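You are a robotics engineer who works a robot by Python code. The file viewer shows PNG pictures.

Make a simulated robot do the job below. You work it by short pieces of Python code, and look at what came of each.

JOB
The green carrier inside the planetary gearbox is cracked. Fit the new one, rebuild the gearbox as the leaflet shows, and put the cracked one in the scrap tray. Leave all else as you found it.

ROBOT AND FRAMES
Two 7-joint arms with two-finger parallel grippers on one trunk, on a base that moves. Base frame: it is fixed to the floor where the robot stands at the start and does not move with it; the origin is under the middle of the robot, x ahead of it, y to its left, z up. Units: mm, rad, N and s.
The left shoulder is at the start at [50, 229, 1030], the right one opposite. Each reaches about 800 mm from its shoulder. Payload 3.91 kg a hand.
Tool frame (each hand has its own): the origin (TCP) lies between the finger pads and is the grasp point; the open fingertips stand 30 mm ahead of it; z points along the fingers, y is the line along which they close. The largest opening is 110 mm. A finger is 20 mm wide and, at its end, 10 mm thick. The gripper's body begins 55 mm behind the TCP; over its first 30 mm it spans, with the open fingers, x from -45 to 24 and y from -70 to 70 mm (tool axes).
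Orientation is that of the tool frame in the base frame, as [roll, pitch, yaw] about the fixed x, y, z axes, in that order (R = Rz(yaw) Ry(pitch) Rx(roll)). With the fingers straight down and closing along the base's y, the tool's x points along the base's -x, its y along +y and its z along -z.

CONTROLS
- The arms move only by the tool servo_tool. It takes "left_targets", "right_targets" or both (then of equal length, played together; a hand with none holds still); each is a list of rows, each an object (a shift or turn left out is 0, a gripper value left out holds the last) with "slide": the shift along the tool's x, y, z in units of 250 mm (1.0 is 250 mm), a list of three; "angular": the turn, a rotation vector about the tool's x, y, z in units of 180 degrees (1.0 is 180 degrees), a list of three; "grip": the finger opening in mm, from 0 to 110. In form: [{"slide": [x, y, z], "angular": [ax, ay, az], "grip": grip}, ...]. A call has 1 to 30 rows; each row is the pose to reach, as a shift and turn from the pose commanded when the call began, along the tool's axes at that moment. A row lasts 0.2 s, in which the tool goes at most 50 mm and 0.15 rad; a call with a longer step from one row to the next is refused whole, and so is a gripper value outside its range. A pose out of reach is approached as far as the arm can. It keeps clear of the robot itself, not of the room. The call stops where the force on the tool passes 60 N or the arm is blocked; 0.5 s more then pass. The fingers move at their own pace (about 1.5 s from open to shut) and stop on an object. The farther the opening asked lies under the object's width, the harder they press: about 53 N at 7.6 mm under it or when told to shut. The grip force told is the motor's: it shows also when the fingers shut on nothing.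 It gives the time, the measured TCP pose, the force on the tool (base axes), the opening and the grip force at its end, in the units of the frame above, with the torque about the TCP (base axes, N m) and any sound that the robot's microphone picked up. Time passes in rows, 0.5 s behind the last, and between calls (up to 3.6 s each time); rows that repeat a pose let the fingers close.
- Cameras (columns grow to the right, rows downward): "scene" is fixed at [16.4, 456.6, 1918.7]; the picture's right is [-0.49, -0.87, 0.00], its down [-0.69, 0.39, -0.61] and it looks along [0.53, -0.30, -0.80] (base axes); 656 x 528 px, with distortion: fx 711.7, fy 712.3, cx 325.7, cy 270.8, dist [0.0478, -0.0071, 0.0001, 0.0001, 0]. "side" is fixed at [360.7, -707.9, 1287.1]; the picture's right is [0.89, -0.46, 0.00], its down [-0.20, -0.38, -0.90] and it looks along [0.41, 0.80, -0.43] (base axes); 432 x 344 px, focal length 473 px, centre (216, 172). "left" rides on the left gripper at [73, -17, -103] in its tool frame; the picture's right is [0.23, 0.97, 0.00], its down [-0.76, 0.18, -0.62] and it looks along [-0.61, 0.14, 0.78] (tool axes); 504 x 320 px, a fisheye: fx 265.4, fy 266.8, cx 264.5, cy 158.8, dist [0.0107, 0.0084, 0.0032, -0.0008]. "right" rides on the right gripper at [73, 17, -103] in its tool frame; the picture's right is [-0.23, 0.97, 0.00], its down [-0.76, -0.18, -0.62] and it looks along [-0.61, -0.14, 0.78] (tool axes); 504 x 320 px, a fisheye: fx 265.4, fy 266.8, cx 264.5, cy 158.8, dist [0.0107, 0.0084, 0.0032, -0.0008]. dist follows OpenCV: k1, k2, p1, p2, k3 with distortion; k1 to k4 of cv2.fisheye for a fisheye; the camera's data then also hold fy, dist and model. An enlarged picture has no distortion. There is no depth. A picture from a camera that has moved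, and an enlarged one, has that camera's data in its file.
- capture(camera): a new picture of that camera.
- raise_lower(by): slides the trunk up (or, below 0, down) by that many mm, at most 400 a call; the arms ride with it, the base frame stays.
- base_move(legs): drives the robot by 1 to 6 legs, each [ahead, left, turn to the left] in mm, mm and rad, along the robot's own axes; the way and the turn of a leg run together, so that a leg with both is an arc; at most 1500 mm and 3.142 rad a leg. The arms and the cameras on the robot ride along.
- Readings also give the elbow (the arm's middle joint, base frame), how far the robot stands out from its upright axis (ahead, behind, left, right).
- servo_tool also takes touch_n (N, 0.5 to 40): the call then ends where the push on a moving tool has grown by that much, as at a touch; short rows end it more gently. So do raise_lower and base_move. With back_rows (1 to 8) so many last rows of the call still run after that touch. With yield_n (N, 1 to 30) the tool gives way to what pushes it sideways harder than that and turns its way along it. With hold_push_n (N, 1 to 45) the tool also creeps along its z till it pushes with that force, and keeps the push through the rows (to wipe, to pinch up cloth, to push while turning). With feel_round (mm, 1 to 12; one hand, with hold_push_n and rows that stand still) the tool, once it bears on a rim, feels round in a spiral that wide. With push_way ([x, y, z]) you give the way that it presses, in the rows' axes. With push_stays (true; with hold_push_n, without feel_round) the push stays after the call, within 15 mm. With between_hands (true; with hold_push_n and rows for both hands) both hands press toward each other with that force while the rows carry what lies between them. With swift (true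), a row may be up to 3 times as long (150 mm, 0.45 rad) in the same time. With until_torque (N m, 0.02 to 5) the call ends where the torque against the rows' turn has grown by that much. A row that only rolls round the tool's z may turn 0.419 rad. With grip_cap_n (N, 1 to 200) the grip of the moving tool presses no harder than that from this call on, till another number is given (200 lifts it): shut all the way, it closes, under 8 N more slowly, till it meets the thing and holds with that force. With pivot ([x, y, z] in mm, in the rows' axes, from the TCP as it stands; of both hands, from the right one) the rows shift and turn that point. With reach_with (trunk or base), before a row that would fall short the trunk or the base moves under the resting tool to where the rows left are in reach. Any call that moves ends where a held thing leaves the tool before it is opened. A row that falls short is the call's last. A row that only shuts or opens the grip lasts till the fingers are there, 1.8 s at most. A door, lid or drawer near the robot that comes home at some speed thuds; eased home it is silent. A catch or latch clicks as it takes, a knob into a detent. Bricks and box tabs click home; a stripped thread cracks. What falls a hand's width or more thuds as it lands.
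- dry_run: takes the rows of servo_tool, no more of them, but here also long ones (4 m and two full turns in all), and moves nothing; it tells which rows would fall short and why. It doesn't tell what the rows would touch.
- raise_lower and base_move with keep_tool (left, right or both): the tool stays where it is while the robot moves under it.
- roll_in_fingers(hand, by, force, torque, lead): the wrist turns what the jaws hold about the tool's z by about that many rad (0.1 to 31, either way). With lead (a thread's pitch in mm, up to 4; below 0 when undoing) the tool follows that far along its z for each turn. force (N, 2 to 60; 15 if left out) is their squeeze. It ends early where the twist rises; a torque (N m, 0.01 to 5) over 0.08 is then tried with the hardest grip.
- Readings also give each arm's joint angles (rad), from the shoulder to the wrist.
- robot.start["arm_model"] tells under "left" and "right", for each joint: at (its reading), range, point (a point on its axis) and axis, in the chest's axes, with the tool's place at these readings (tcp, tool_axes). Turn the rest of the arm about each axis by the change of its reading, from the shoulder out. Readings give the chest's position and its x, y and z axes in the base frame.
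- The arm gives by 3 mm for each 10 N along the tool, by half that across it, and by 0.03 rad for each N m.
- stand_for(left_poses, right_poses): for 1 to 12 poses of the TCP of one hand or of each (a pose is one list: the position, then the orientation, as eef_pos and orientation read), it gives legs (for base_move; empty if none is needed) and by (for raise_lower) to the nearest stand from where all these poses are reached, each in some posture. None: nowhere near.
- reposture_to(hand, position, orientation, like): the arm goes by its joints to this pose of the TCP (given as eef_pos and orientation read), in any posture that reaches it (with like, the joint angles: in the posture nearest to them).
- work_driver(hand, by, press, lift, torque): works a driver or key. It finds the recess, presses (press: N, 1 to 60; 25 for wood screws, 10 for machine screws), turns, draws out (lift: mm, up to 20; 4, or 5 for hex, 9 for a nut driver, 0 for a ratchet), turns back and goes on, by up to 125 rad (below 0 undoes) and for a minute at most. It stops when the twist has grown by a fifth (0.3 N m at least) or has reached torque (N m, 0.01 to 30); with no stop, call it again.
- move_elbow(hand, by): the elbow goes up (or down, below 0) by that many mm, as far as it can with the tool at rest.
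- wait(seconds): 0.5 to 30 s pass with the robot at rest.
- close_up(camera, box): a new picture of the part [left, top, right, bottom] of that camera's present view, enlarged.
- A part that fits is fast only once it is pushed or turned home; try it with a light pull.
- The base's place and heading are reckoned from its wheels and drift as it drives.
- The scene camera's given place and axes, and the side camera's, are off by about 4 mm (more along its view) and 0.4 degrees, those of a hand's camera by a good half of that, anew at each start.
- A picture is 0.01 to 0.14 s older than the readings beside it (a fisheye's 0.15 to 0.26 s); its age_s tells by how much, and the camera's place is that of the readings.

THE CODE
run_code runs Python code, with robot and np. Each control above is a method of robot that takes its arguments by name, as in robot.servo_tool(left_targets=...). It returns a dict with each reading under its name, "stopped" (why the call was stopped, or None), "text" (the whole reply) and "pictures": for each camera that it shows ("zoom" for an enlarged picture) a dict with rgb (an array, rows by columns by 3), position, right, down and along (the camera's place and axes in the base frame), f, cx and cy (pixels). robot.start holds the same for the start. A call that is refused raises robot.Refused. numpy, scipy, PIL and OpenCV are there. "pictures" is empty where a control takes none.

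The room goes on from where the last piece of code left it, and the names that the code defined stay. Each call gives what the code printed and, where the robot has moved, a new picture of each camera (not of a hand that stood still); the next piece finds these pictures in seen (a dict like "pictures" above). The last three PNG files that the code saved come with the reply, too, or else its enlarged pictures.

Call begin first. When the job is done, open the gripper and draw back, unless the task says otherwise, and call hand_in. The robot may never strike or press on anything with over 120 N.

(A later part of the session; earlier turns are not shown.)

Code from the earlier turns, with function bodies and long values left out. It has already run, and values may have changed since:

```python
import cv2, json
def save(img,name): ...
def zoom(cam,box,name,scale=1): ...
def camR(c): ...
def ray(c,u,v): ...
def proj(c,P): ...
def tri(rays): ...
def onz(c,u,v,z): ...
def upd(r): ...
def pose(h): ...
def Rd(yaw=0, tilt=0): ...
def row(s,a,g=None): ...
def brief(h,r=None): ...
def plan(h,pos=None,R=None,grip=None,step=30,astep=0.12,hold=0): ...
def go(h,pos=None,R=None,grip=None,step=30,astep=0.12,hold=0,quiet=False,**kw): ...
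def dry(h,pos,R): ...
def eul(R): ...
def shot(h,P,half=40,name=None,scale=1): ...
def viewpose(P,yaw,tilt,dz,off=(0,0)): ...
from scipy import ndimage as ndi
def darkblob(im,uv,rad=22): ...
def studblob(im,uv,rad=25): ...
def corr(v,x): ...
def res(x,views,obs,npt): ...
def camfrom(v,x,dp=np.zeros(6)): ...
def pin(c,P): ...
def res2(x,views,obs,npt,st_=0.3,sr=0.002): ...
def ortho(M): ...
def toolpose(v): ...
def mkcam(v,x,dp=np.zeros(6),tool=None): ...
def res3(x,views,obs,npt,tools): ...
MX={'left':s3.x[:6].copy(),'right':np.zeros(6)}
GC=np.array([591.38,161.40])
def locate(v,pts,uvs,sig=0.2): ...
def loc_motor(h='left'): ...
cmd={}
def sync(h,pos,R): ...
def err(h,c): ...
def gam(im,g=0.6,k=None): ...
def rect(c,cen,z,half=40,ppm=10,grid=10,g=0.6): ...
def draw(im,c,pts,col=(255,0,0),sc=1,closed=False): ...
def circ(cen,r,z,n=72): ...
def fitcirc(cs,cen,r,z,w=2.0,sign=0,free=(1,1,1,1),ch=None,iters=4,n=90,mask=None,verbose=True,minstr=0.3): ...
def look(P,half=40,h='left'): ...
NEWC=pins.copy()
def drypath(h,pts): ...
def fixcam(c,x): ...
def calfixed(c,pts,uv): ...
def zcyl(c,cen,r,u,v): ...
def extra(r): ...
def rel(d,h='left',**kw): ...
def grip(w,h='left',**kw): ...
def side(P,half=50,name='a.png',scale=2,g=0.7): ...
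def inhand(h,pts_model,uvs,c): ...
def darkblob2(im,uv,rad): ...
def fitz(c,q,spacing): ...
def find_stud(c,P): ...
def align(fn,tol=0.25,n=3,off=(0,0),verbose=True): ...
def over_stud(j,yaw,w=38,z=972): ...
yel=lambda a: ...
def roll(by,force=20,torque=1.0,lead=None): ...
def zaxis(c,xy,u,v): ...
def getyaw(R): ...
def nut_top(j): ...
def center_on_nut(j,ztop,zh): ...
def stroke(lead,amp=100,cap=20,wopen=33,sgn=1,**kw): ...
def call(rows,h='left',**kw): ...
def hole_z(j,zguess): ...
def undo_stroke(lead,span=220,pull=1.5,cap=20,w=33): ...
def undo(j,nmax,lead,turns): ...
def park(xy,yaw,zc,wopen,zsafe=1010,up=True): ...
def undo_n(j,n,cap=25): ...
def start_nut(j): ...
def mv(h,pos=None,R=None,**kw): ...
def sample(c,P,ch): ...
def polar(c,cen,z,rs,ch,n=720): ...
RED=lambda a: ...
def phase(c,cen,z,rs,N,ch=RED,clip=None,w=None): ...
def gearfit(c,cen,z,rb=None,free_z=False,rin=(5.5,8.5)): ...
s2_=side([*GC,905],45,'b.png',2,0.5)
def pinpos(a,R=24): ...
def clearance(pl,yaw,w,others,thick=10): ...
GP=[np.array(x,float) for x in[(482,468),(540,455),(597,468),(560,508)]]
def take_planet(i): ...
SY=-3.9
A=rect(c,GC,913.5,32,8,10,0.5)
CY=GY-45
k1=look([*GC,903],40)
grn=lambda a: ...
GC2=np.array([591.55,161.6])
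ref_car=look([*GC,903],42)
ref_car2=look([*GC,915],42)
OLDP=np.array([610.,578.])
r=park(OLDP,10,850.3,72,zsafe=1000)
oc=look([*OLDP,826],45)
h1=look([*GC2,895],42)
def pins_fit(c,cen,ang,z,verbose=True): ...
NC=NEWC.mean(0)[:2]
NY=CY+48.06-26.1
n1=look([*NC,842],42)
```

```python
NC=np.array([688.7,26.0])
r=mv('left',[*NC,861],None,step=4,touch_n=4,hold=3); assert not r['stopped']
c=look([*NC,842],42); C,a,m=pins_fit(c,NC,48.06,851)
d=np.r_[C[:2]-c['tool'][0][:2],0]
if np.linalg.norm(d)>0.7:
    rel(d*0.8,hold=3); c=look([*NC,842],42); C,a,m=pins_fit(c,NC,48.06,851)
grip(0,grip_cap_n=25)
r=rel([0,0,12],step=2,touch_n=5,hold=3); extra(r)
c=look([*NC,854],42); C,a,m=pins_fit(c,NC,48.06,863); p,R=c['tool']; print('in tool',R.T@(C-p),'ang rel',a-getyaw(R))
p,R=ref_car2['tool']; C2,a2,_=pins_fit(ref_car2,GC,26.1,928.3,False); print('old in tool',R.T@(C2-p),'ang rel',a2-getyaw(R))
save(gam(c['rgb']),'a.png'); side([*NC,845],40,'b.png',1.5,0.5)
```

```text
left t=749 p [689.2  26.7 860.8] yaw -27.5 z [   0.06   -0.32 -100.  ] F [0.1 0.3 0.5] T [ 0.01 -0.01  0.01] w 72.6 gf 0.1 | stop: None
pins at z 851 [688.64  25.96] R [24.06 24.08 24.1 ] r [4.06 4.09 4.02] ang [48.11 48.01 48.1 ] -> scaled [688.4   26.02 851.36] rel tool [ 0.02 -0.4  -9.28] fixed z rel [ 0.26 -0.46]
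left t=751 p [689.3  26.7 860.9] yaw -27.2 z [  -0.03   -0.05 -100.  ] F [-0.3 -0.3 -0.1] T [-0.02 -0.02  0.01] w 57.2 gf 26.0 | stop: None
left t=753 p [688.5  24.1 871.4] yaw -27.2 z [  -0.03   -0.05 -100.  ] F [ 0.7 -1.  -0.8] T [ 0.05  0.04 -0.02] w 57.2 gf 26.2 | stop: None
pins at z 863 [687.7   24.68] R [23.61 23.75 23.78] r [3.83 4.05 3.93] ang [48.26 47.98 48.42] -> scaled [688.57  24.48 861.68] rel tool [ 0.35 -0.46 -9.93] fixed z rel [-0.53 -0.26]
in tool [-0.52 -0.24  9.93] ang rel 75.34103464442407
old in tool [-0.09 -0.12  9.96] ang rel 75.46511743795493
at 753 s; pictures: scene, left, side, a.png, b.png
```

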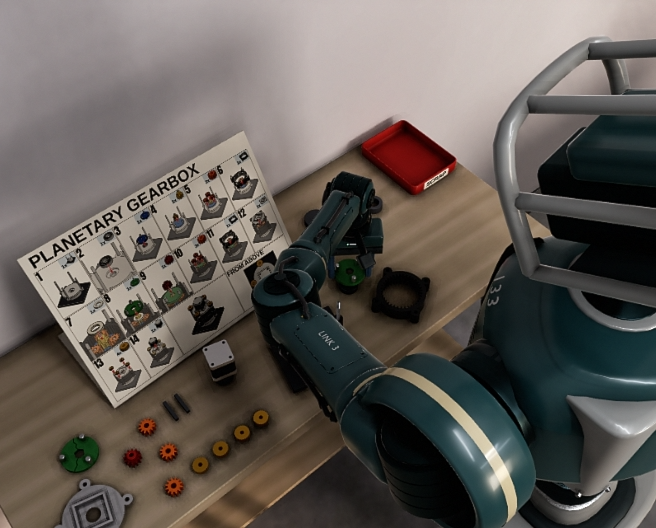

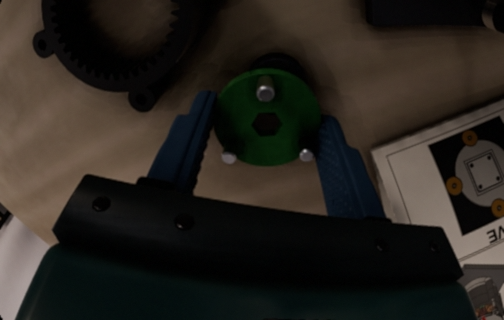

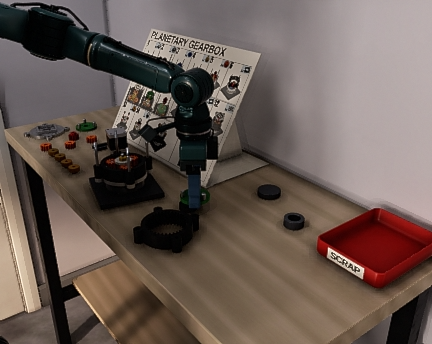

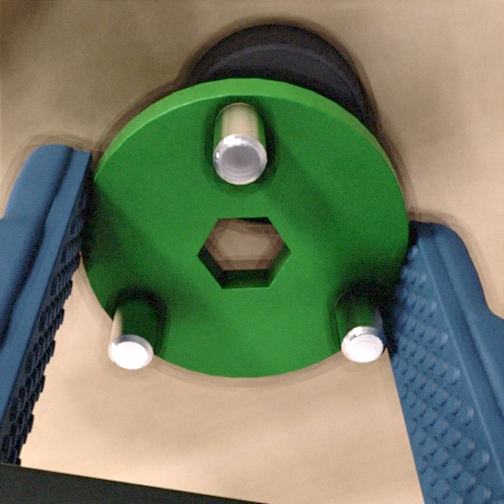

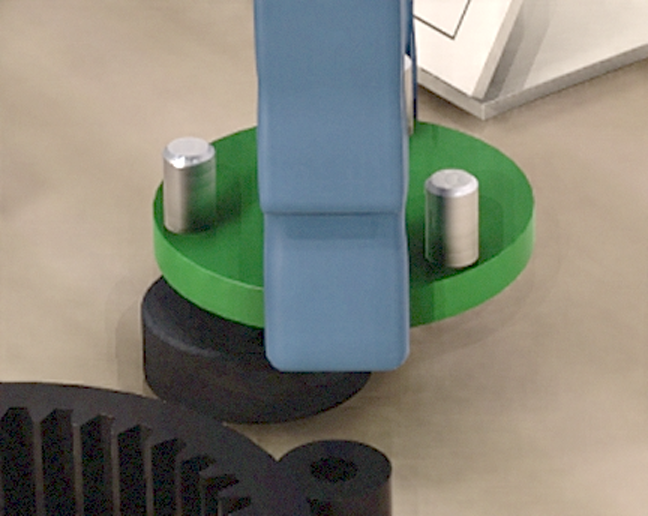

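```python
def centrepin(c,z=904.0,guess=None):
    nog=lambda a:np.log(a[...,2]+4)
    return fitcirc([c],GC2 if guess is None else guess,2.9,z,w=1.3,sign=-1,ch=nog,free=(1,1,1,0))
for cc,zz in((k1,911.8),(ref_car,911.8)):
    f=centrepin(cc); C,a,m=pins_fit(cc,GC,26.1,zz,False); print('  seated: pin - carrier',f[:2]-m,f[:2]-C[:2])
print('h1',centrepin(h1)[:2],h1['tool'][0])
mv('left',[*NC,1000],None,quiet=True)
tgt=GC2-(Rd(CY)@[-0.4,-0.1,0])[:2]
mv('left',[*tgt,1000],Rd(CY),quiet=True); mv('left',[*tgt,950],None,step=10,quiet=True)
r=mv('left',[*tgt,930.5],None,step=3,touch_n=3,hold=3)
def chk_car():
    c=look([*GC2,908],36); p=c['tool'][0]; C,a,m=pins_fit(c,GC,26.1,p[2]-9.9); f=centrepin(c); print('pin - carrier',f[:2]-m,'ang',a,'tool',p,'cmd',cmd['left'][0]); return c,f[:2]-m,a
c,d,a=chk_car(); save(gam(c['rgb']),'a.png'); side([*GC,900],35,'b.png',1.5,0.5)
```

```text
circle [591.8  161.26   3.1  904.  ] n 90 inl 0.98
  seated: pin - carrier [-0.09 -0.39] [-0.09 -0.39]
circle [591.8  160.63   3.1  904.  ] n 90 inl 0.97
  seated: pin - carrier [ 0.17 -0.3 ] [ 0.21 -0.32]
circle [592.21 161.54   3.08 904.  ] n 90 inl 1.00
h1 [592.21 161.54] [591.8  162.07 963.57]
left t=760 p [590.  161.2 929.9] yaw -48.8 z [   0.4     0.09 -100.  ] F [-0.2 -0.2  0.2] T [ 0.03 -0.02  0.05] w 57.2 gf 26.5 | stop: None
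pins at z 919.8499657164406 [590.39 160.7 ] R [24.21 24.1  23.93] r [4.1  4.08 3.82] ang [25.88 26.5  25.96] -> scaled [590.18 160.85 920.23] rel tool [ 0.1  -0.31 -9.52] fixed z rel [ 0.31 -0.46]
circle [590.99 161.13   2.25 904.  ] n 87 inl 0.95
pin - carrier [0.6  0.43] ang 26.113043289835815 tool [590.09 161.16 929.75] cmd [591.36 161.97 930.5 ]
at 760 s; pictures: scene, left, side, a.png, b.png
```

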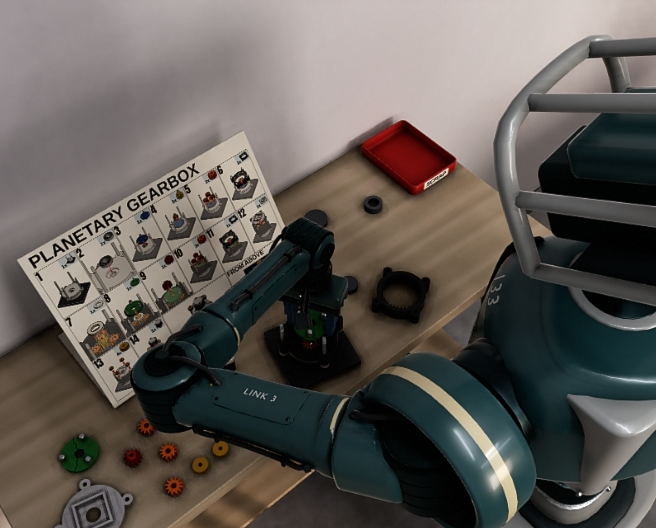

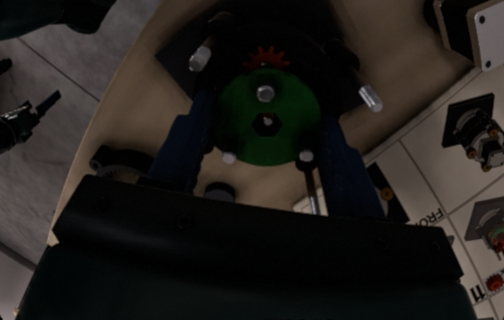

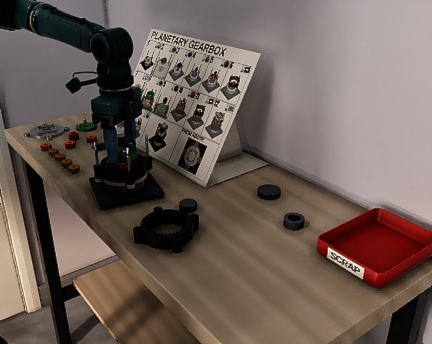

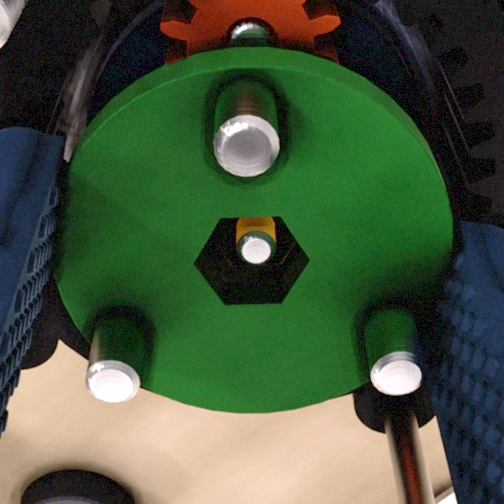

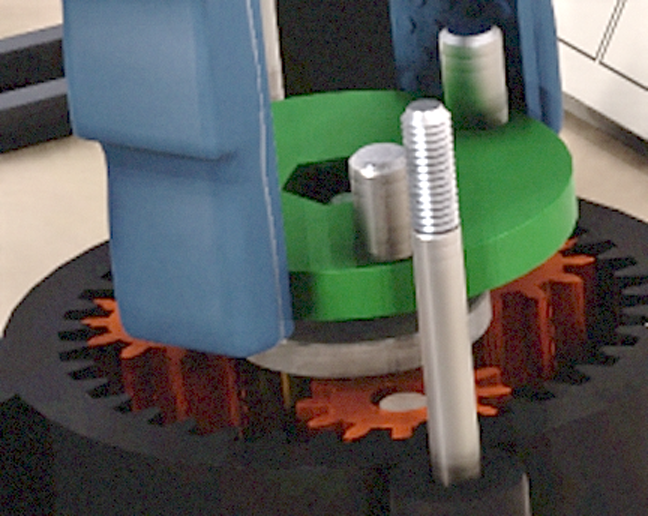

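```python
def settle(a=1.5,n=8,h='left'):
    rows=[row([a*(1-i/n)*np.cos(i*2.3),a*(1-i/n)*np.sin(i*2.3),0],[0,0,0]) for i in range(n)]+[row([0,0,0],[0,0,0])]*2
    return upd(robot.servo_tool(**{h+'_targets':rows}))
def centrepin(c,z=904.9,guess=None):
    g=lambda a:np.log(a[...,2]+4)
    return fitcirc([c],GC2 if guess is None else guess,2.25,z,w=0.9,sign=-1,ch=g,free=(1,1,1,0))
def pintop(c,P,r=2.25):
    """bright flat head of a pin: centroid of the even, light patch"""
    im=rect(c,P,P[2],5,20,0,1.0).astype(float); b=im.min(2); ref=np.median(b[85:115,85:115]); m=np.abs(b-ref)<0.18*ref
    m=ndi.binary_opening(m,iterations=6); lab,n=ndi.label(m); m=lab==lab[100,100] if lab[100,100] else m
    cy,cx=ndi.center_of_mass(ndi.binary_fill_holes(m)); return np.array([P[0]+5-(cy+.5)/20,P[1]+5-(cx+.5)/20]),np.sqrt(m.sum()/np.pi)/20
for cc in(k1,ref_car):
    C,a,m=pins_fit(cc,GC,26.1,911.8,False); q,rr=pintop(cc,[*m,904.9]); print('seated',q-m,rr)
def chk_car():
    c=look([*GC2,908],36); p=c['tool'][0]; C,a,m=pins_fit(c,GC,26.1,p[2]-9.7,False); q,rr=pintop(c,[*GC2,904.9]); print('pin - carrier',q-m,'r %.2f'%rr,'ang %.2f'%a,'tool',p,'cmd',cmd['left'][0]); return c,q-m,a
chk_car()
for i in range(2):
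    settle(); c,d,a=chk_car()
save(gam(c['rgb']),'a.png')
```

```text
seated [ 0.04 -0.3 ] 2.02008235992402
seated [ 0.07 -0.22] 2.068160800226783
pin - carrier [0.29 0.62] r 2.02 ang 26.11 tool [590.09 161.16 929.75] cmd [591.36 161.97 930.5 ]
pin - carrier [-0.04  0.12] r 2.01 ang 26.08 tool [591.61 161.61 928.88] cmd [591.36 161.97 930.5 ]
pin - carrier [-0.74 -0.02] r 2.03 ang 26.06 tool [591.85 161.58 930.12] cmd [591.36 161.97 930.5 ]
at 764 s; pictures: scene, side, a.png
```

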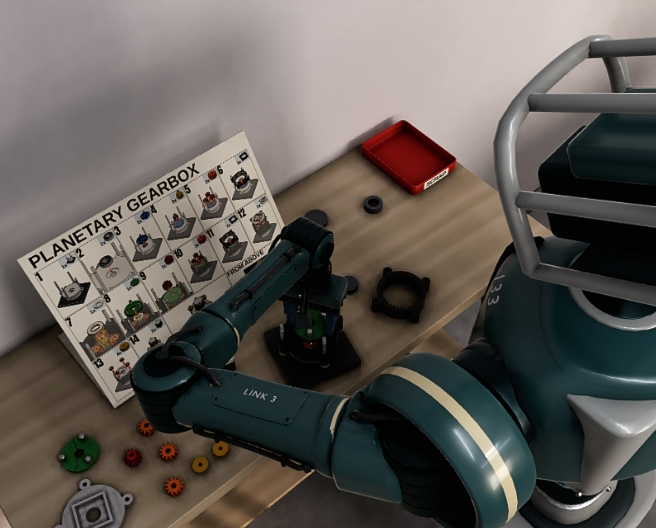

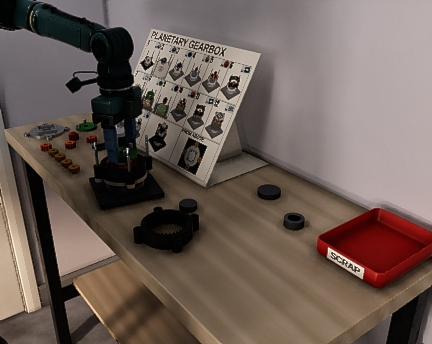

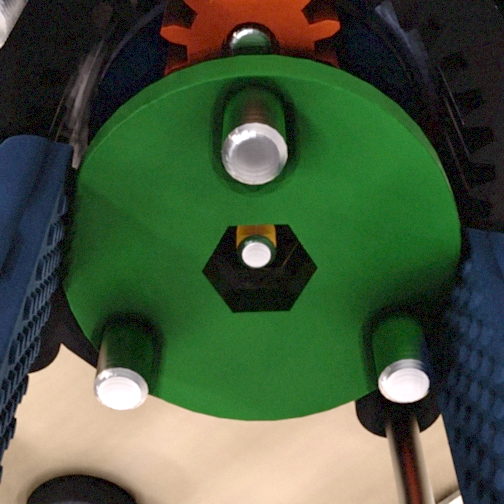

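```python
r=mv('left',[*tgt,917.5],None,step=0.8,touch_n=3); extra(r)
r=upd(robot.wait(seconds=0.6)); brief('left'); print(r['left_mean force'],cmd['left'][0])
c,d,a=chk_car(); save(gam(c['rgb']),'a.png'); side([*GC,900],35,'b.png',1.5,0.5)
```

```text
left t=768 p [591.6 160.7 920.3] yaw -48.8 z [   0.4     0.09 -100.  ] F [-1.3  0.   0.4] T [0.02 0.03 0.01] w 57.2 gf 25.6 | stop: stopped in row 17 (left hand): the force on the tool changed by as much as was asked; the commanded pose now lies on the row's line, as far along as the tool got
  > stopped in row 17 (left hand): the force on the tool changed by as much as was asked; the commanded pose now lies on the row's line, as far along as the tool got
left t=768 p [591.6 160.7 920.3] yaw -48.8 z [   0.4     0.09 -100.  ] F [0.1 0.  0.9] T [-0.02  0.01 -0.04] w 57.2 gf 25.8 | stop: None
[-0.08, -0.04, 0.18] [591.36 161.97 920.3 ]
pin - carrier [-0.39  0.12] r 1.99 ang 26.19 tool [591.45 161.53 920.47] cmd [591.36 161.97 920.3 ]
at 768 s; pictures: scene, left, side, a.png, b.png
```

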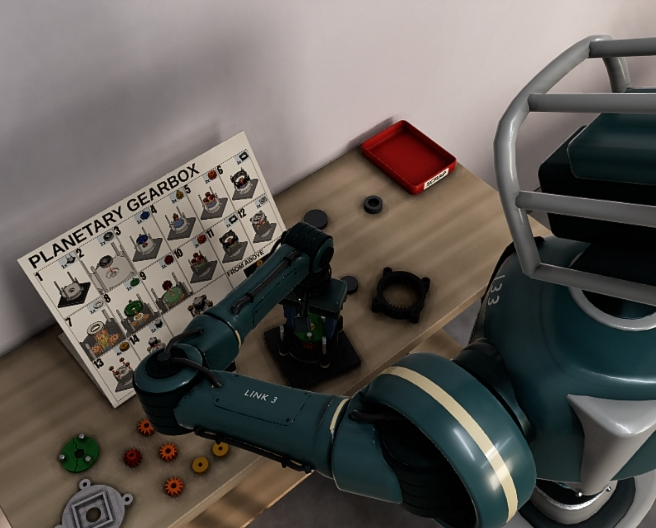

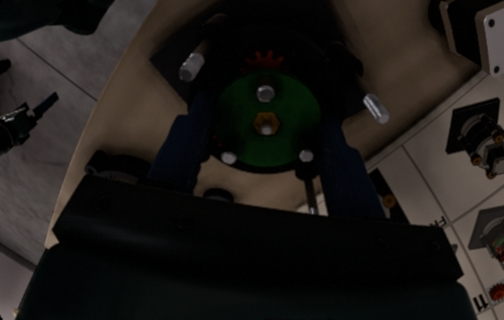

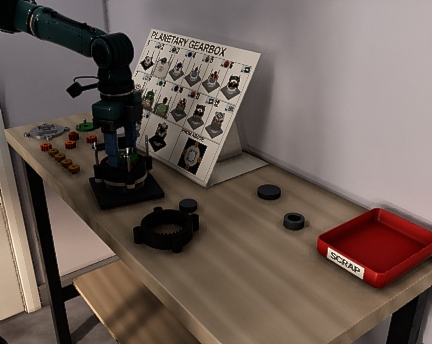

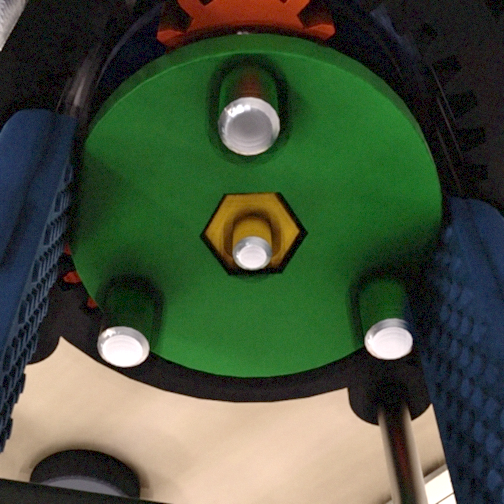

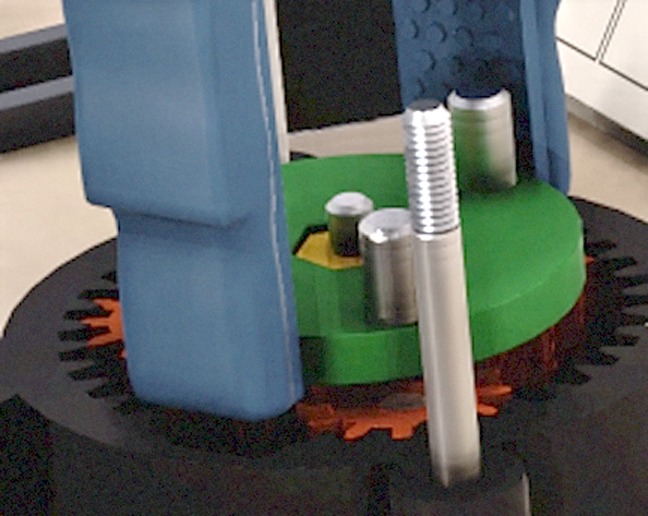

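```python
def press(n=8,rows=5,**kw):
    r=upd(robot.servo_tool(left_targets=[row([0,0,0],[0,0,0])]*rows,hold_push_n=n,**kw)); brief('left'); extra(r); return r
def resync_z():
    """after a push: the commanded height is unknown; take the reading in free air"""
    p,R=cmd['left']; cmd['left']=(np.r_[p[:2],pose('left')[0][2]],R)
r=press(8)
r=upd(robot.wait(seconds=0.6)); brief('left'); print(r['left_mean force'])
grip(72); resync_z()
rel([0,0,50],step=6,hold=2)
sN=side([*GC,905],45,None)
print('carrier',pins_fit(look([*GC2,908],40),GC,26.1,911.8))
save(np.hstack([cv2.resize(gam(x['rgb'],0.5),None,fx=1.7,fy=1.7) for x in(s2_,sN)]),'a.png')
```

```text
left t=769 p [591.9 160.5 920. ] yaw -48.8 z [   0.48    0.15 -100.  ] F [-0.8  0.   7.1] T [ 0.01  0.04 -0.03] w 57.2 gf 25.9 | stop: None
left t=770 p [592.  160.5 920. ] yaw -48.8 z [   0.48    0.15 -100.  ] F [-1.3  0.5  6.8] T [ 0.03  0.04 -0.01] w 57.2 gf 25.9 | stop: None
[-1.05, 0.59, 6.84]
left t=771 p [592.  160.6 920.3] yaw -48.8 z [   0.34    0.16 -100.  ] F [0.3 0.6 0.8] T [ 0.03  0.01 -0.02] w 72.3 gf 0.1 | stop: None
left t=774 p [592.2 161.6 965.1] yaw -48.8 z [   0.4     0.09 -100.  ] F [ 0.2 -0.4  0.5] T [0.02 0.   0.01] w 72.3 gf 0.0 | stop: None
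!! off commanded by [ 0.84 -0.37 -5.2 ]  joints allow a turn about the tool's z of: [3.316, -2.793]
trunk travel left (down, up): [-469.0, 34.0]
robot x, y, heading: [194.4, 4.5, 0.189]
stands out: [477.0, 295.0, 424.0, 429.0]
chest position: [196.3, 2.2, 1248.5]
chest axes: [[0.9833, 0.1818, 0.0], [-0.1818, 0.9833, 0.0], [0.0, 0.0, 1.0]]
pins at z 911.8 [591.49 161.68] R [23.84 23.83 23.86] r [4.08 4.04 4.08] ang [26.28 26.23 26.24] -> scaled [591.9  161.41 910.78] rel tool [  0.52  -0.13 -54.64] fixed z rel [0.11 0.14]
carrier (array([591.9 , 161.41, 910.78]), np.float64(26.247818951963108), array([591.49, 161.68]))
at 774 s; pictures: scene, left, side, a.png
```

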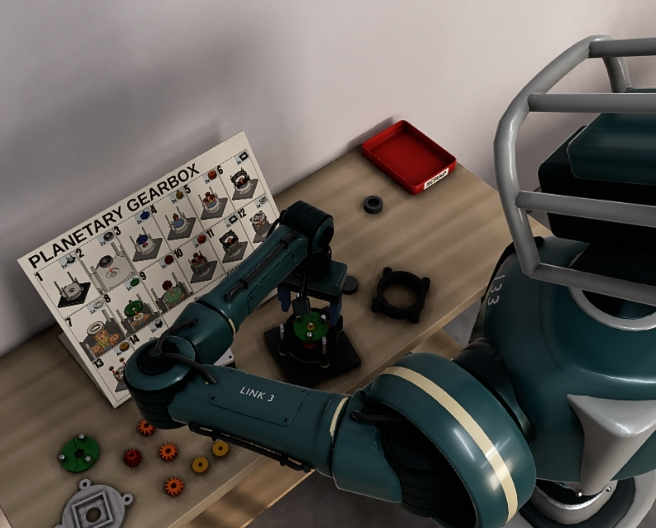

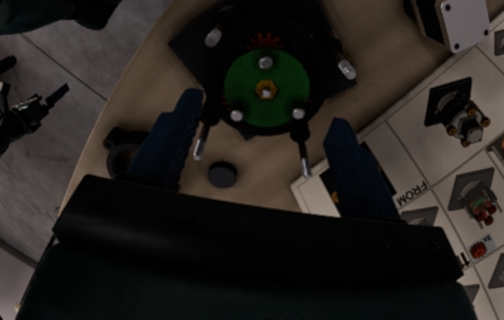

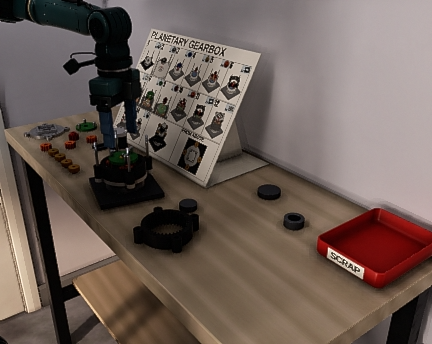

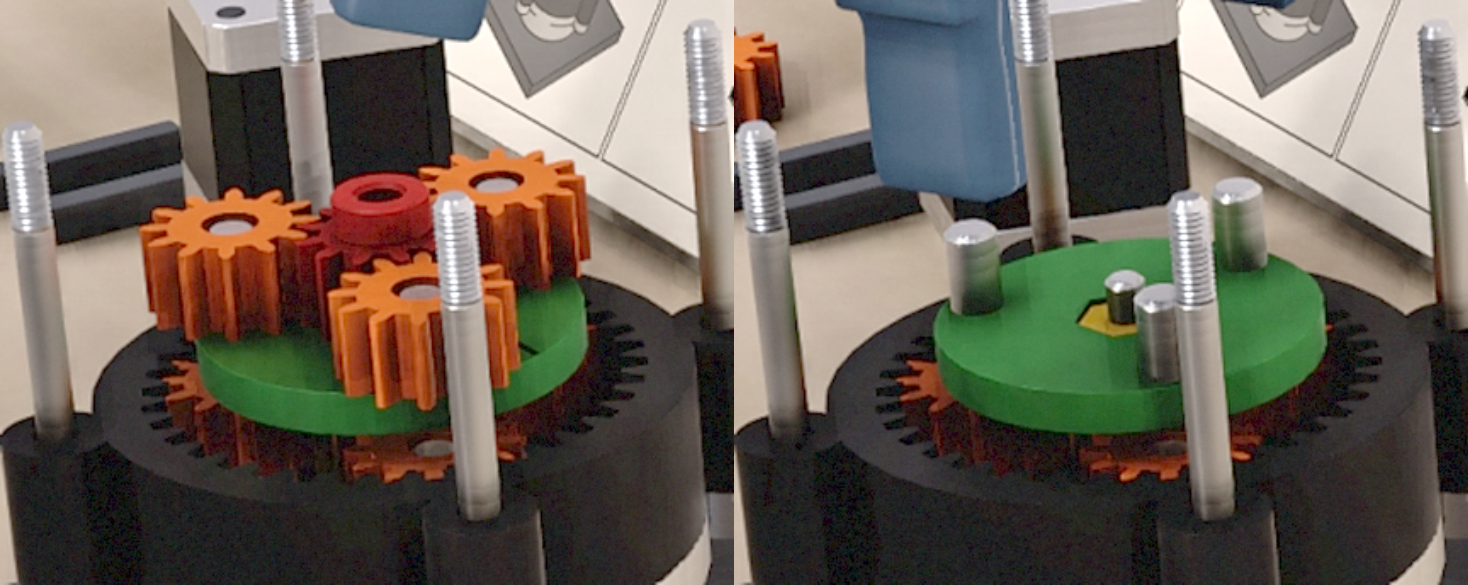

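```python
resync_z(); rel([0,0,35],quiet=True); sync('left',[*GC2,1000],Rd(CY))
mv('left',[*GP[3],1000],Rd(-80),grip=26,quiet=True); grip(26)
mv('left',[*GP[3],885],None,step=12,quiet=True); settle()
c=look([*GP[3],836],24); f=fitcirc([c],GP[3],7.5,840.6,w=1.8,sign=-1,ch=RED,free=(1,1,1,0)); g=gearfit(c,f[:2],834.8,rin=(8.3,8.8)); print(g,'tool',c['tool'][0],'cmd',cmd['left'][0])
save(rect(c,GP[3],834.8,22,10,5,0.5),'a.png')
```

```text
left t=775 p [591.7 161.9 999.7] yaw -48.8 z [   0.4     0.09 -100.  ] F [-0.3 -1.1  1. ] T [-0.01 -0.03  0.01] w 72.3 gf 0.1 | stop: None
left t=779 p [ 559.5  509.3 1001.3] yaw -79.7 z [  -0.02   -0.21 -100.  ] F [ 1.  -0.2  0.5] T [ 0.01  0.01 -0.03] w 25.8 gf 0.1 | stop: None
circle [560.15 507.34   7.43 840.6 ] n 82 inl 0.90
[560.19 507.24  10.47   0.75] tool [560.16 508.1  884.67] cmd [560. 508. 885.]
at 783 s; pictures: scene, left, side, a.png
```

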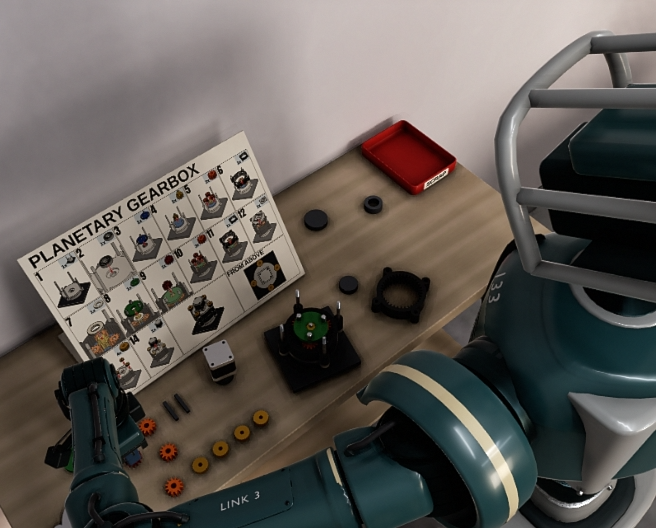

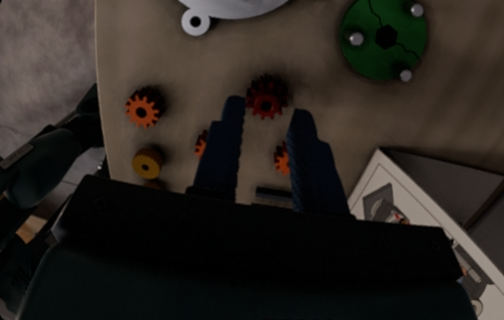

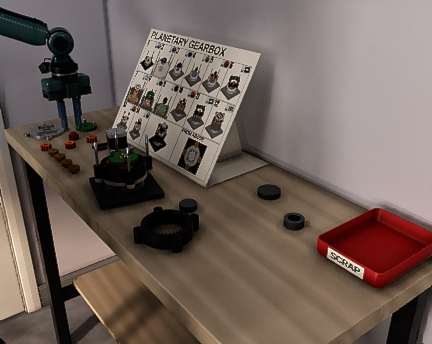

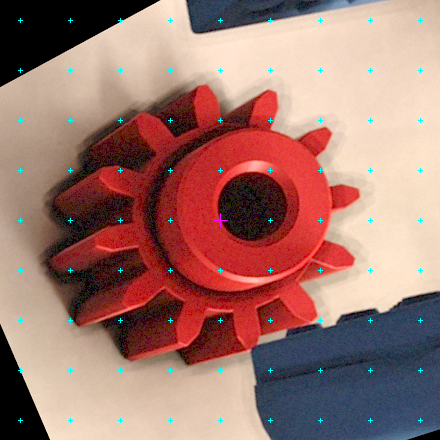

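```python
xy=np.array([560.15,507.4])
r=mv('left',[*xy,870],None,step=3,touch_n=4,hold=1); assert not r['stopped']
r=mv('left',[*xy,862],None,step=1,touch_n=2.5); assert r['stopped']
rel([0,0,1.0],hold=2,quiet=True); grip(0,grip_cap_n=18); zg=cmd['left'][0][2]
rel([0,0,15],step=3,hold=3)
def sun_inhand():
    p0=pose('left')[0]; c=look(p0-[0,0,27],20); p,R=c['tool']
    f=fitcirc([c],p,7.5,p[2]-24.5,w=1.5,sign=-1,ch=RED,free=(1,1,0,0),verbose=False); b=fitcirc([c],p,3.2,p[2]-25.5,w=1.0,sign=1,ch=RED,free=(1,1,1,0),verbose=False)
    print('hub in tool',(R.T@np.r_[f[:2]-p[:2],0])[:2],'bore',(R.T@np.r_[b[:2]-p[:2],0])[:2],b[2]); return c,(R.T@np.r_[f[:2]-p[:2],0])
c,o=sun_inhand(); A=rect(c,c['tool'][0],c['tool'][0][2]-24.5,20,12,5,0.5)
mv('left',[*xy,1000],None,quiet=True)
tgt=GC2-(Rd(SY)@o)[:2]; print(tgt)
mv('left',[*tgt,1000],Rd(SY),quiet=True); mv('left',[*tgt,970],None,step=10,quiet=True); settle()
c=look([*GC2,915],36); q,rr=pintop(c,[*GC2,904.9]); print('pin',q,rr,'tool',c['tool'][0]); c2,o2=sun_inhand()
save(np.hstack([A,cv2.resize(gam(c['rgb']),(480,480))]),'a.png')
```

```text
left t=785 p [559.3 508.1 870.7] yaw -79.7 z [  -0.02   -0.21 -100.  ] F [ 0.   0.4 -0.5] T [ 0.   -0.02 -0.02] w 25.8 gf 0.1 | stop: None
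left t=787 p [560.6 507.8 863.8] yaw -79.7 z [  -0.02   -0.21 -100.  ] F [-1.5  0.6  1.4] T [ 0.02  0.   -0.01] w 25.7 gf 0.4 | stop: None
Traceback (most recent call last):
  File "code69", line 4, in <module>
    r=mv('left',[*xy,862],None,step=1,touch_n=2.5); assert r['stopped']
                                                           ~^^^^^^^^^^^
AssertionError
at 787 s; pictures: scene, left, side
```

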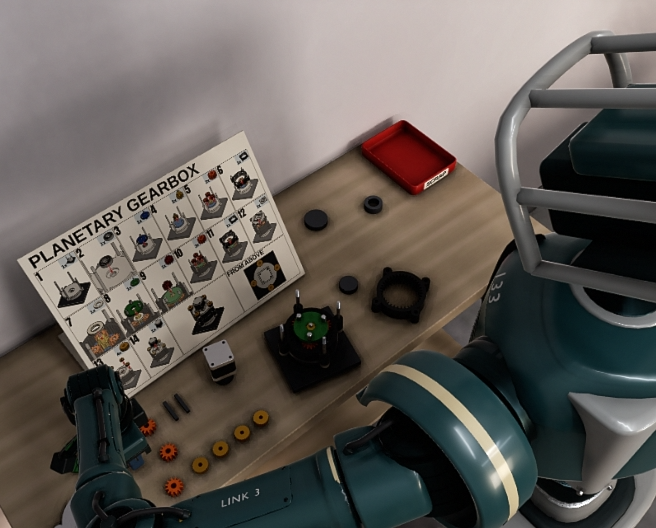

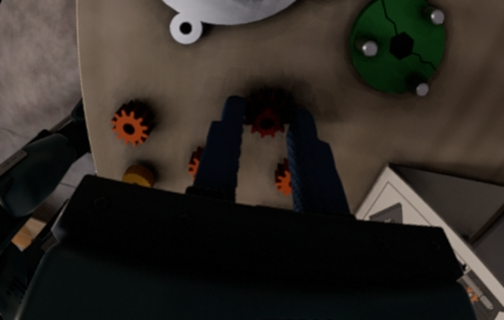

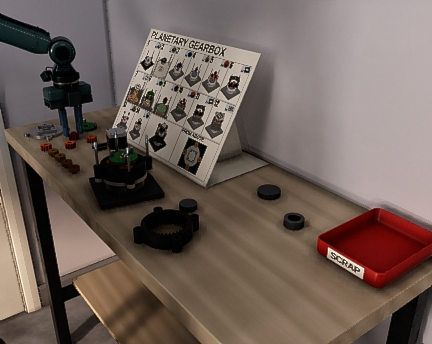

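```python
mv('left',[*xy,868],None,step=2,hold=1,quiet=True); mv('left',[*xy,865.2],None,step=1,hold=3); grip(0,grip_cap_n=18)
rel([0,0,15],step=3,hold=3)
def sun_inhand():
    p0=pose('left')[0]; c=look(p0-[0,0,27],20); p,R=c['tool']
    f=fitcirc([c],p,7.5,p[2]-24.5,w=1.5,sign=-1,ch=RED,free=(1,1,0,0),verbose=False); b=fitcirc([c],p,3.2,p[2]-25.5,w=1.0,sign=1,ch=RED,free=(1,1,1,0),verbose=False)
    print('hub in tool',(R.T@np.r_[f[:2]-p[:2],0])[:2],'bore',(R.T@np.r_[b[:2]-p[:2],0])[:2],b[2]); return c,(R.T@np.r_[f[:2]-p[:2],0])
c,o=sun_inhand(); A=rect(c,c['tool'][0],c['tool'][0][2]-24.5,20,12,5,0.5)
assert np.linalg.norm(o)<2
mv('left',[*xy,1000],None,quiet=True)
tgt=GC2-(Rd(SY)@o)[:2]; print(tgt)
mv('left',[*tgt,1000],Rd(SY),quiet=True); mv('left',[*tgt,975],None,step=10,quiet=True); settle()
c=look([*GC2,915],36); q,rr=pintop(c,[*GC2,904.9]); print('pin',q,rr,'tool',c['tool'][0]); c2,o2=sun_inhand()
save(np.hstack([A,cv2.resize(gam(c['rgb']),(480,480))]),'a.png'); side([*GC,930],35,'b.png',1.5,0.5)
```

```text
left t=789 p [560.8 507.7 865.5] yaw -79.7 z [  -0.02   -0.21 -100.  ] F [ 0.3 -0.6  0.4] T [-0.05 -0.04 -0.03] w 25.4 gf 0.1 | stop: None
left t=791 p [560.8 507.7 865.6] yaw -79.7 z [  -0.02   -0.21 -100.  ] F [-0.1 -0.4  0.7] T [-0.01  0.01  0.05] w 13.7 gf 15.2 | stop: None
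left t=793 p [559.4 506.9 881.5] yaw -79.7 z [  -0.02   -0.21 -100.  ] F [ 0.  -0.9 -0.2] T [0.01 0.   0.01] w 13.7 gf 15.4 | stop: None
hub in tool [-0.27  1.53] bore [-1.95 -0.23] 3.3550113921855065
[591.18 160.09]
pin [591.51 161.41] 0.8320600954556976 tool [591.17 160.94 974.95]
hub in tool [-0.6   1.19] bore [-1.87 -0.14] 3.386275057713657
at 800 s; pictures: scene, left, side, a.png, b.png
```

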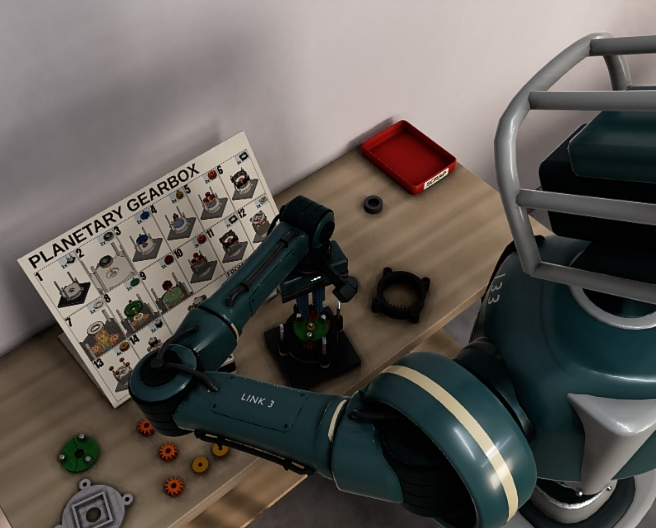

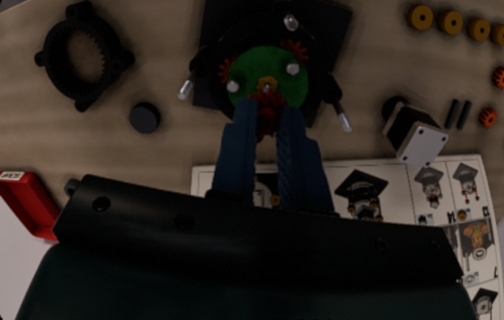

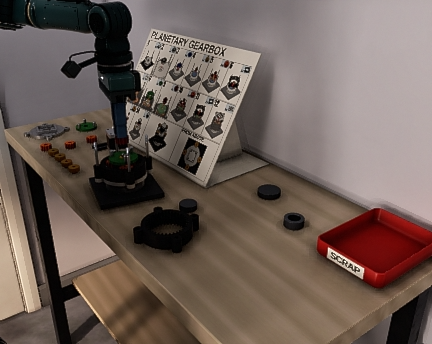

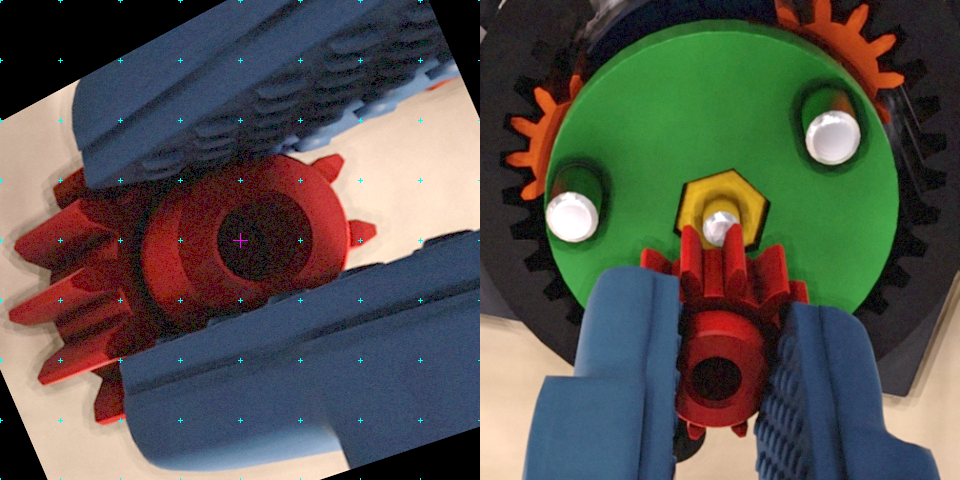

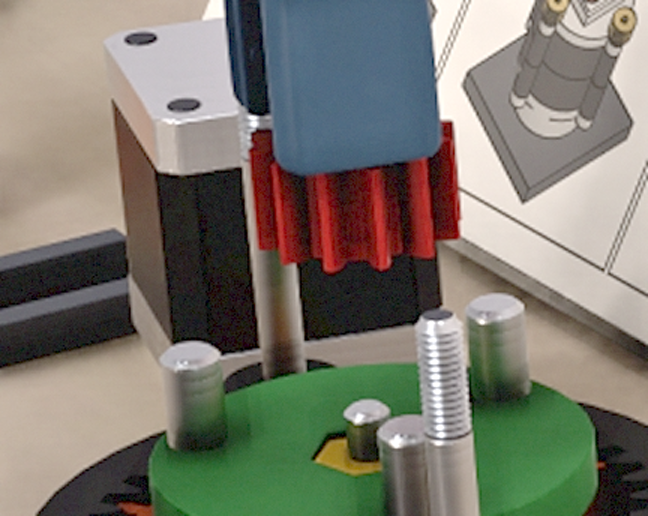

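```python
o=np.array([-1.8,-0.15,0]); tgt=GC2-(Rd(SY)@o)[:2]; print(tgt)
mv('left',[*tgt,975],None,quiet=True); mv('left',[*tgt,952.5],None,step=5,quiet=True); settle(); print(look([*GC2,915],36)['tool'][0])
sb=side([*GC,910],28,None)
r=mv('left',[*tgt,940],None,step=0.8,touch_n=3); 
r=upd(robot.wait(seconds=0.6)); brief('left'); print(r['left_mean force'],cmd['left'][0])
sc_=side([*GC,910],28,None)
save(np.hstack([cv2.resize(gam(x['rgb'],0.5),None,fx=1.5,fy=1.5) for x in(sb,sc_)]),'a.png')
```

```text
[589.76 161.87]
[589.54 161.41 952.97]
left t=808 p [590.2 161.5 943.8] yaw -4.0 z [  -0.17    0.47 -100.  ] F [0.6 0.7 0. ] T [0.01 0.02 0.  ] w 13.7 gf 15.3 | stop: stopped in row 15 (left hand): the force on the tool changed by as much as was asked; the commanded pose now lies on the row's line, as far along as the tool got
left t=808 p [590.2 161.5 943.8] yaw -4.0 z [  -0.17    0.47 -100.  ] F [-1.  -0.8  0.2] T [0.   0.01 0.03] w 13.7 gf 14.9 | stop: None
[-0.13, -0.13, 0.57] [589.76 161.87 943.8 ]
at 808 s; pictures: scene, left, side, a.png
```

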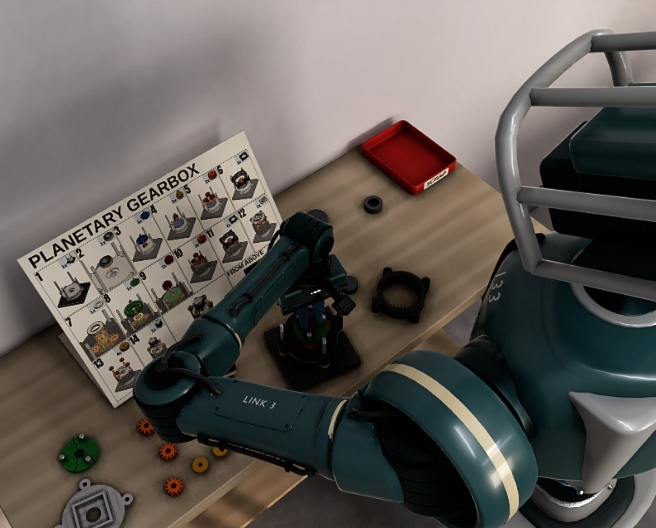

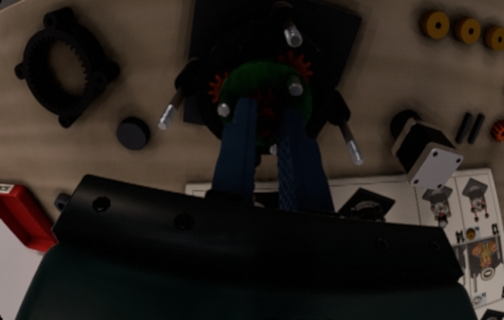

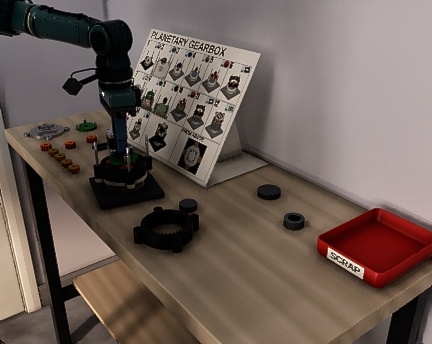

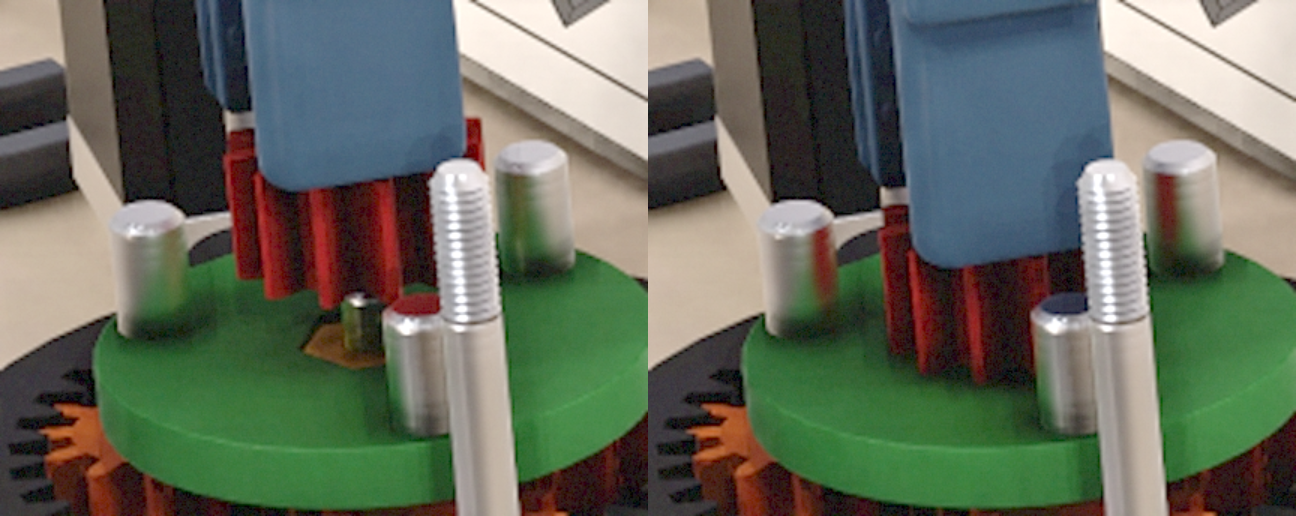

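```python
def nudge(d=2.5):
    r=rel([0,0,-d],step=1,hold=3,quiet=True); print('push',r['left_mean force'],'z',pose('left')[0][2]); extra(r); rel([0,0,d],hold=2,quiet=True)
nudge(); grip(24)
mv('left',[*GC2,975],None,step=4,grip=24,quiet=True); grip(36); settle()
c=look([*GC2,912],36); f=fitcirc([c],GC2,7.5,919.3,w=1.5,sign=-1,ch=RED,free=(1,1,1,0)); print(gearfit(c,f[:2],913.5,rin=(8.3,8.8))); pins_fit(c,GC2,26.1,911.6)
A=rect(c,GC2,913.5,32,8,10,0.5)
def bore(c,p,z): return fitcirc([c],p,4.28,z,w=1.5,sign=1,ch=lambda a:np.log(a[...,0]+5),free=(1,1,1,0),verbose=False)
def pick_planet(i):
    mv('left',[*cmd['left'][0][:2],1000],None,quiet=True)
    mv('left',[*GP[i],1000],Rd(-80),grip=36,quiet=True); mv('left',[*GP[i],880],None,step=12,quiet=True); settle()
    c=look([*GP[i],833],24); dz=cmd['left'][0][2]-c['tool'][0][2]; c=mkcam(c,MX['left'],np.r_[0,0,0.6*dz,0,0,0],c['tool'])
    g=gearfit(c,GP[i],834.8); p,R=c['tool']; e=(g[2]-getyaw(R)-15+15)%30-15
    print('planet',g,'tool',p,'phase err',e); assert abs(e)<6 and np.linalg.norm(g[:2]-GP[i])<3
    xy=GP[i]+0.7*(g[:2]-p[:2])+0.3*(g[:2]-GP[i])
    r=mv('left',[*xy,854.3],Rd(-80+e),step=4,touch_n=4,hold=2); assert not r['stopped']
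    grip(0,grip_cap_n=18); zt=pose('left')[0][2]; dzt=0.5*(zt+854.3)-834.8
    rel([0,0,20],step=4,hold=3,quiet=True)
    c=look(pose('left')[0]-[0,0,dzt],22); p,R=c['tool']; g=gearfit(c,p,p[2]-dzt); b=bore(c,g,p[2]-dzt)
    o1=R.T@np.r_[g[:2]-p[:2],0]; o2=R.T@np.r_[b[:2]-p[:2],0]; e=(g[2]-getyaw(R))%30-15
    print('in hand',o1[:2],o2[:2],'r',b[2],'phase err',e,'dz',dzt)
    return c,(o1+o2)/2,e,dzt
c,o,e,dzt=pick_planet(0)
save(np.hstack([A,rect(c,c['tool'][0],c['tool'][0][2]-dzt,20,12.8,5,0.5)]),'a.png')
```

```text
push [0.19, 0.97, 4.22] z 943.1
left t=811 p [589.9 161.7 943.2] yaw -4.0 z [  -0.17    0.47 -100.  ] F [0.1 0.1 0.6] T [ 0.01 -0.01  0.02] w 24.2 gf 0.0 | stop: None
left t=814 p [591.8 162.6 975.8] yaw -4.0 z [   0.03    0.46 -100.  ] F [ 0.2 -0.7  0.1] T [-0.03 -0.01 -0.01] w 36.2 gf 0.1 | stop: None
circle [590.63 160.74   7.48 919.3 ] n 85 inl 0.93
[590.72 160.74  25.94   0.79]
pins at z 911.6 [591.45 160.96] R [23.93 23.93 23.94] r [4.09 4.06 4.08] ang [26.21 26.18 26.19] -> scaled [591.65 161.   911.16] rel tool [  0.73  -0.11 -63.58] fixed z rel [ 0.53 -0.15]
planet [481.19 467.01  24.92   0.95] tool [480.95 466.93 879.71] phase err 0.02757111210758012
left t=826 p [480.9 468.2 855.1] yaw -80.1 z [   0.06    0.01 -100.  ] F [ 0.6 -0.5  0.1] T [ 0.   -0.02  0.01] w 36.2 gf 0.2 | stop: None
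left t=828 p [481.8 467.8 855.4] yaw -80.1 z [   0.06    0.01 -100.  ] F [-0.2 -0.4  0.7] T [ 0.01 -0.03  0.  ] w 25.7 gf 15.8 | stop: None
in hand [-0.42 -0.27] [-0.45 -0.26] r 4.339812347362714 phase err 0.35661916027834195 dz 20.049999999999955
at 829 s; pictures: scene, left, side, a.png
```

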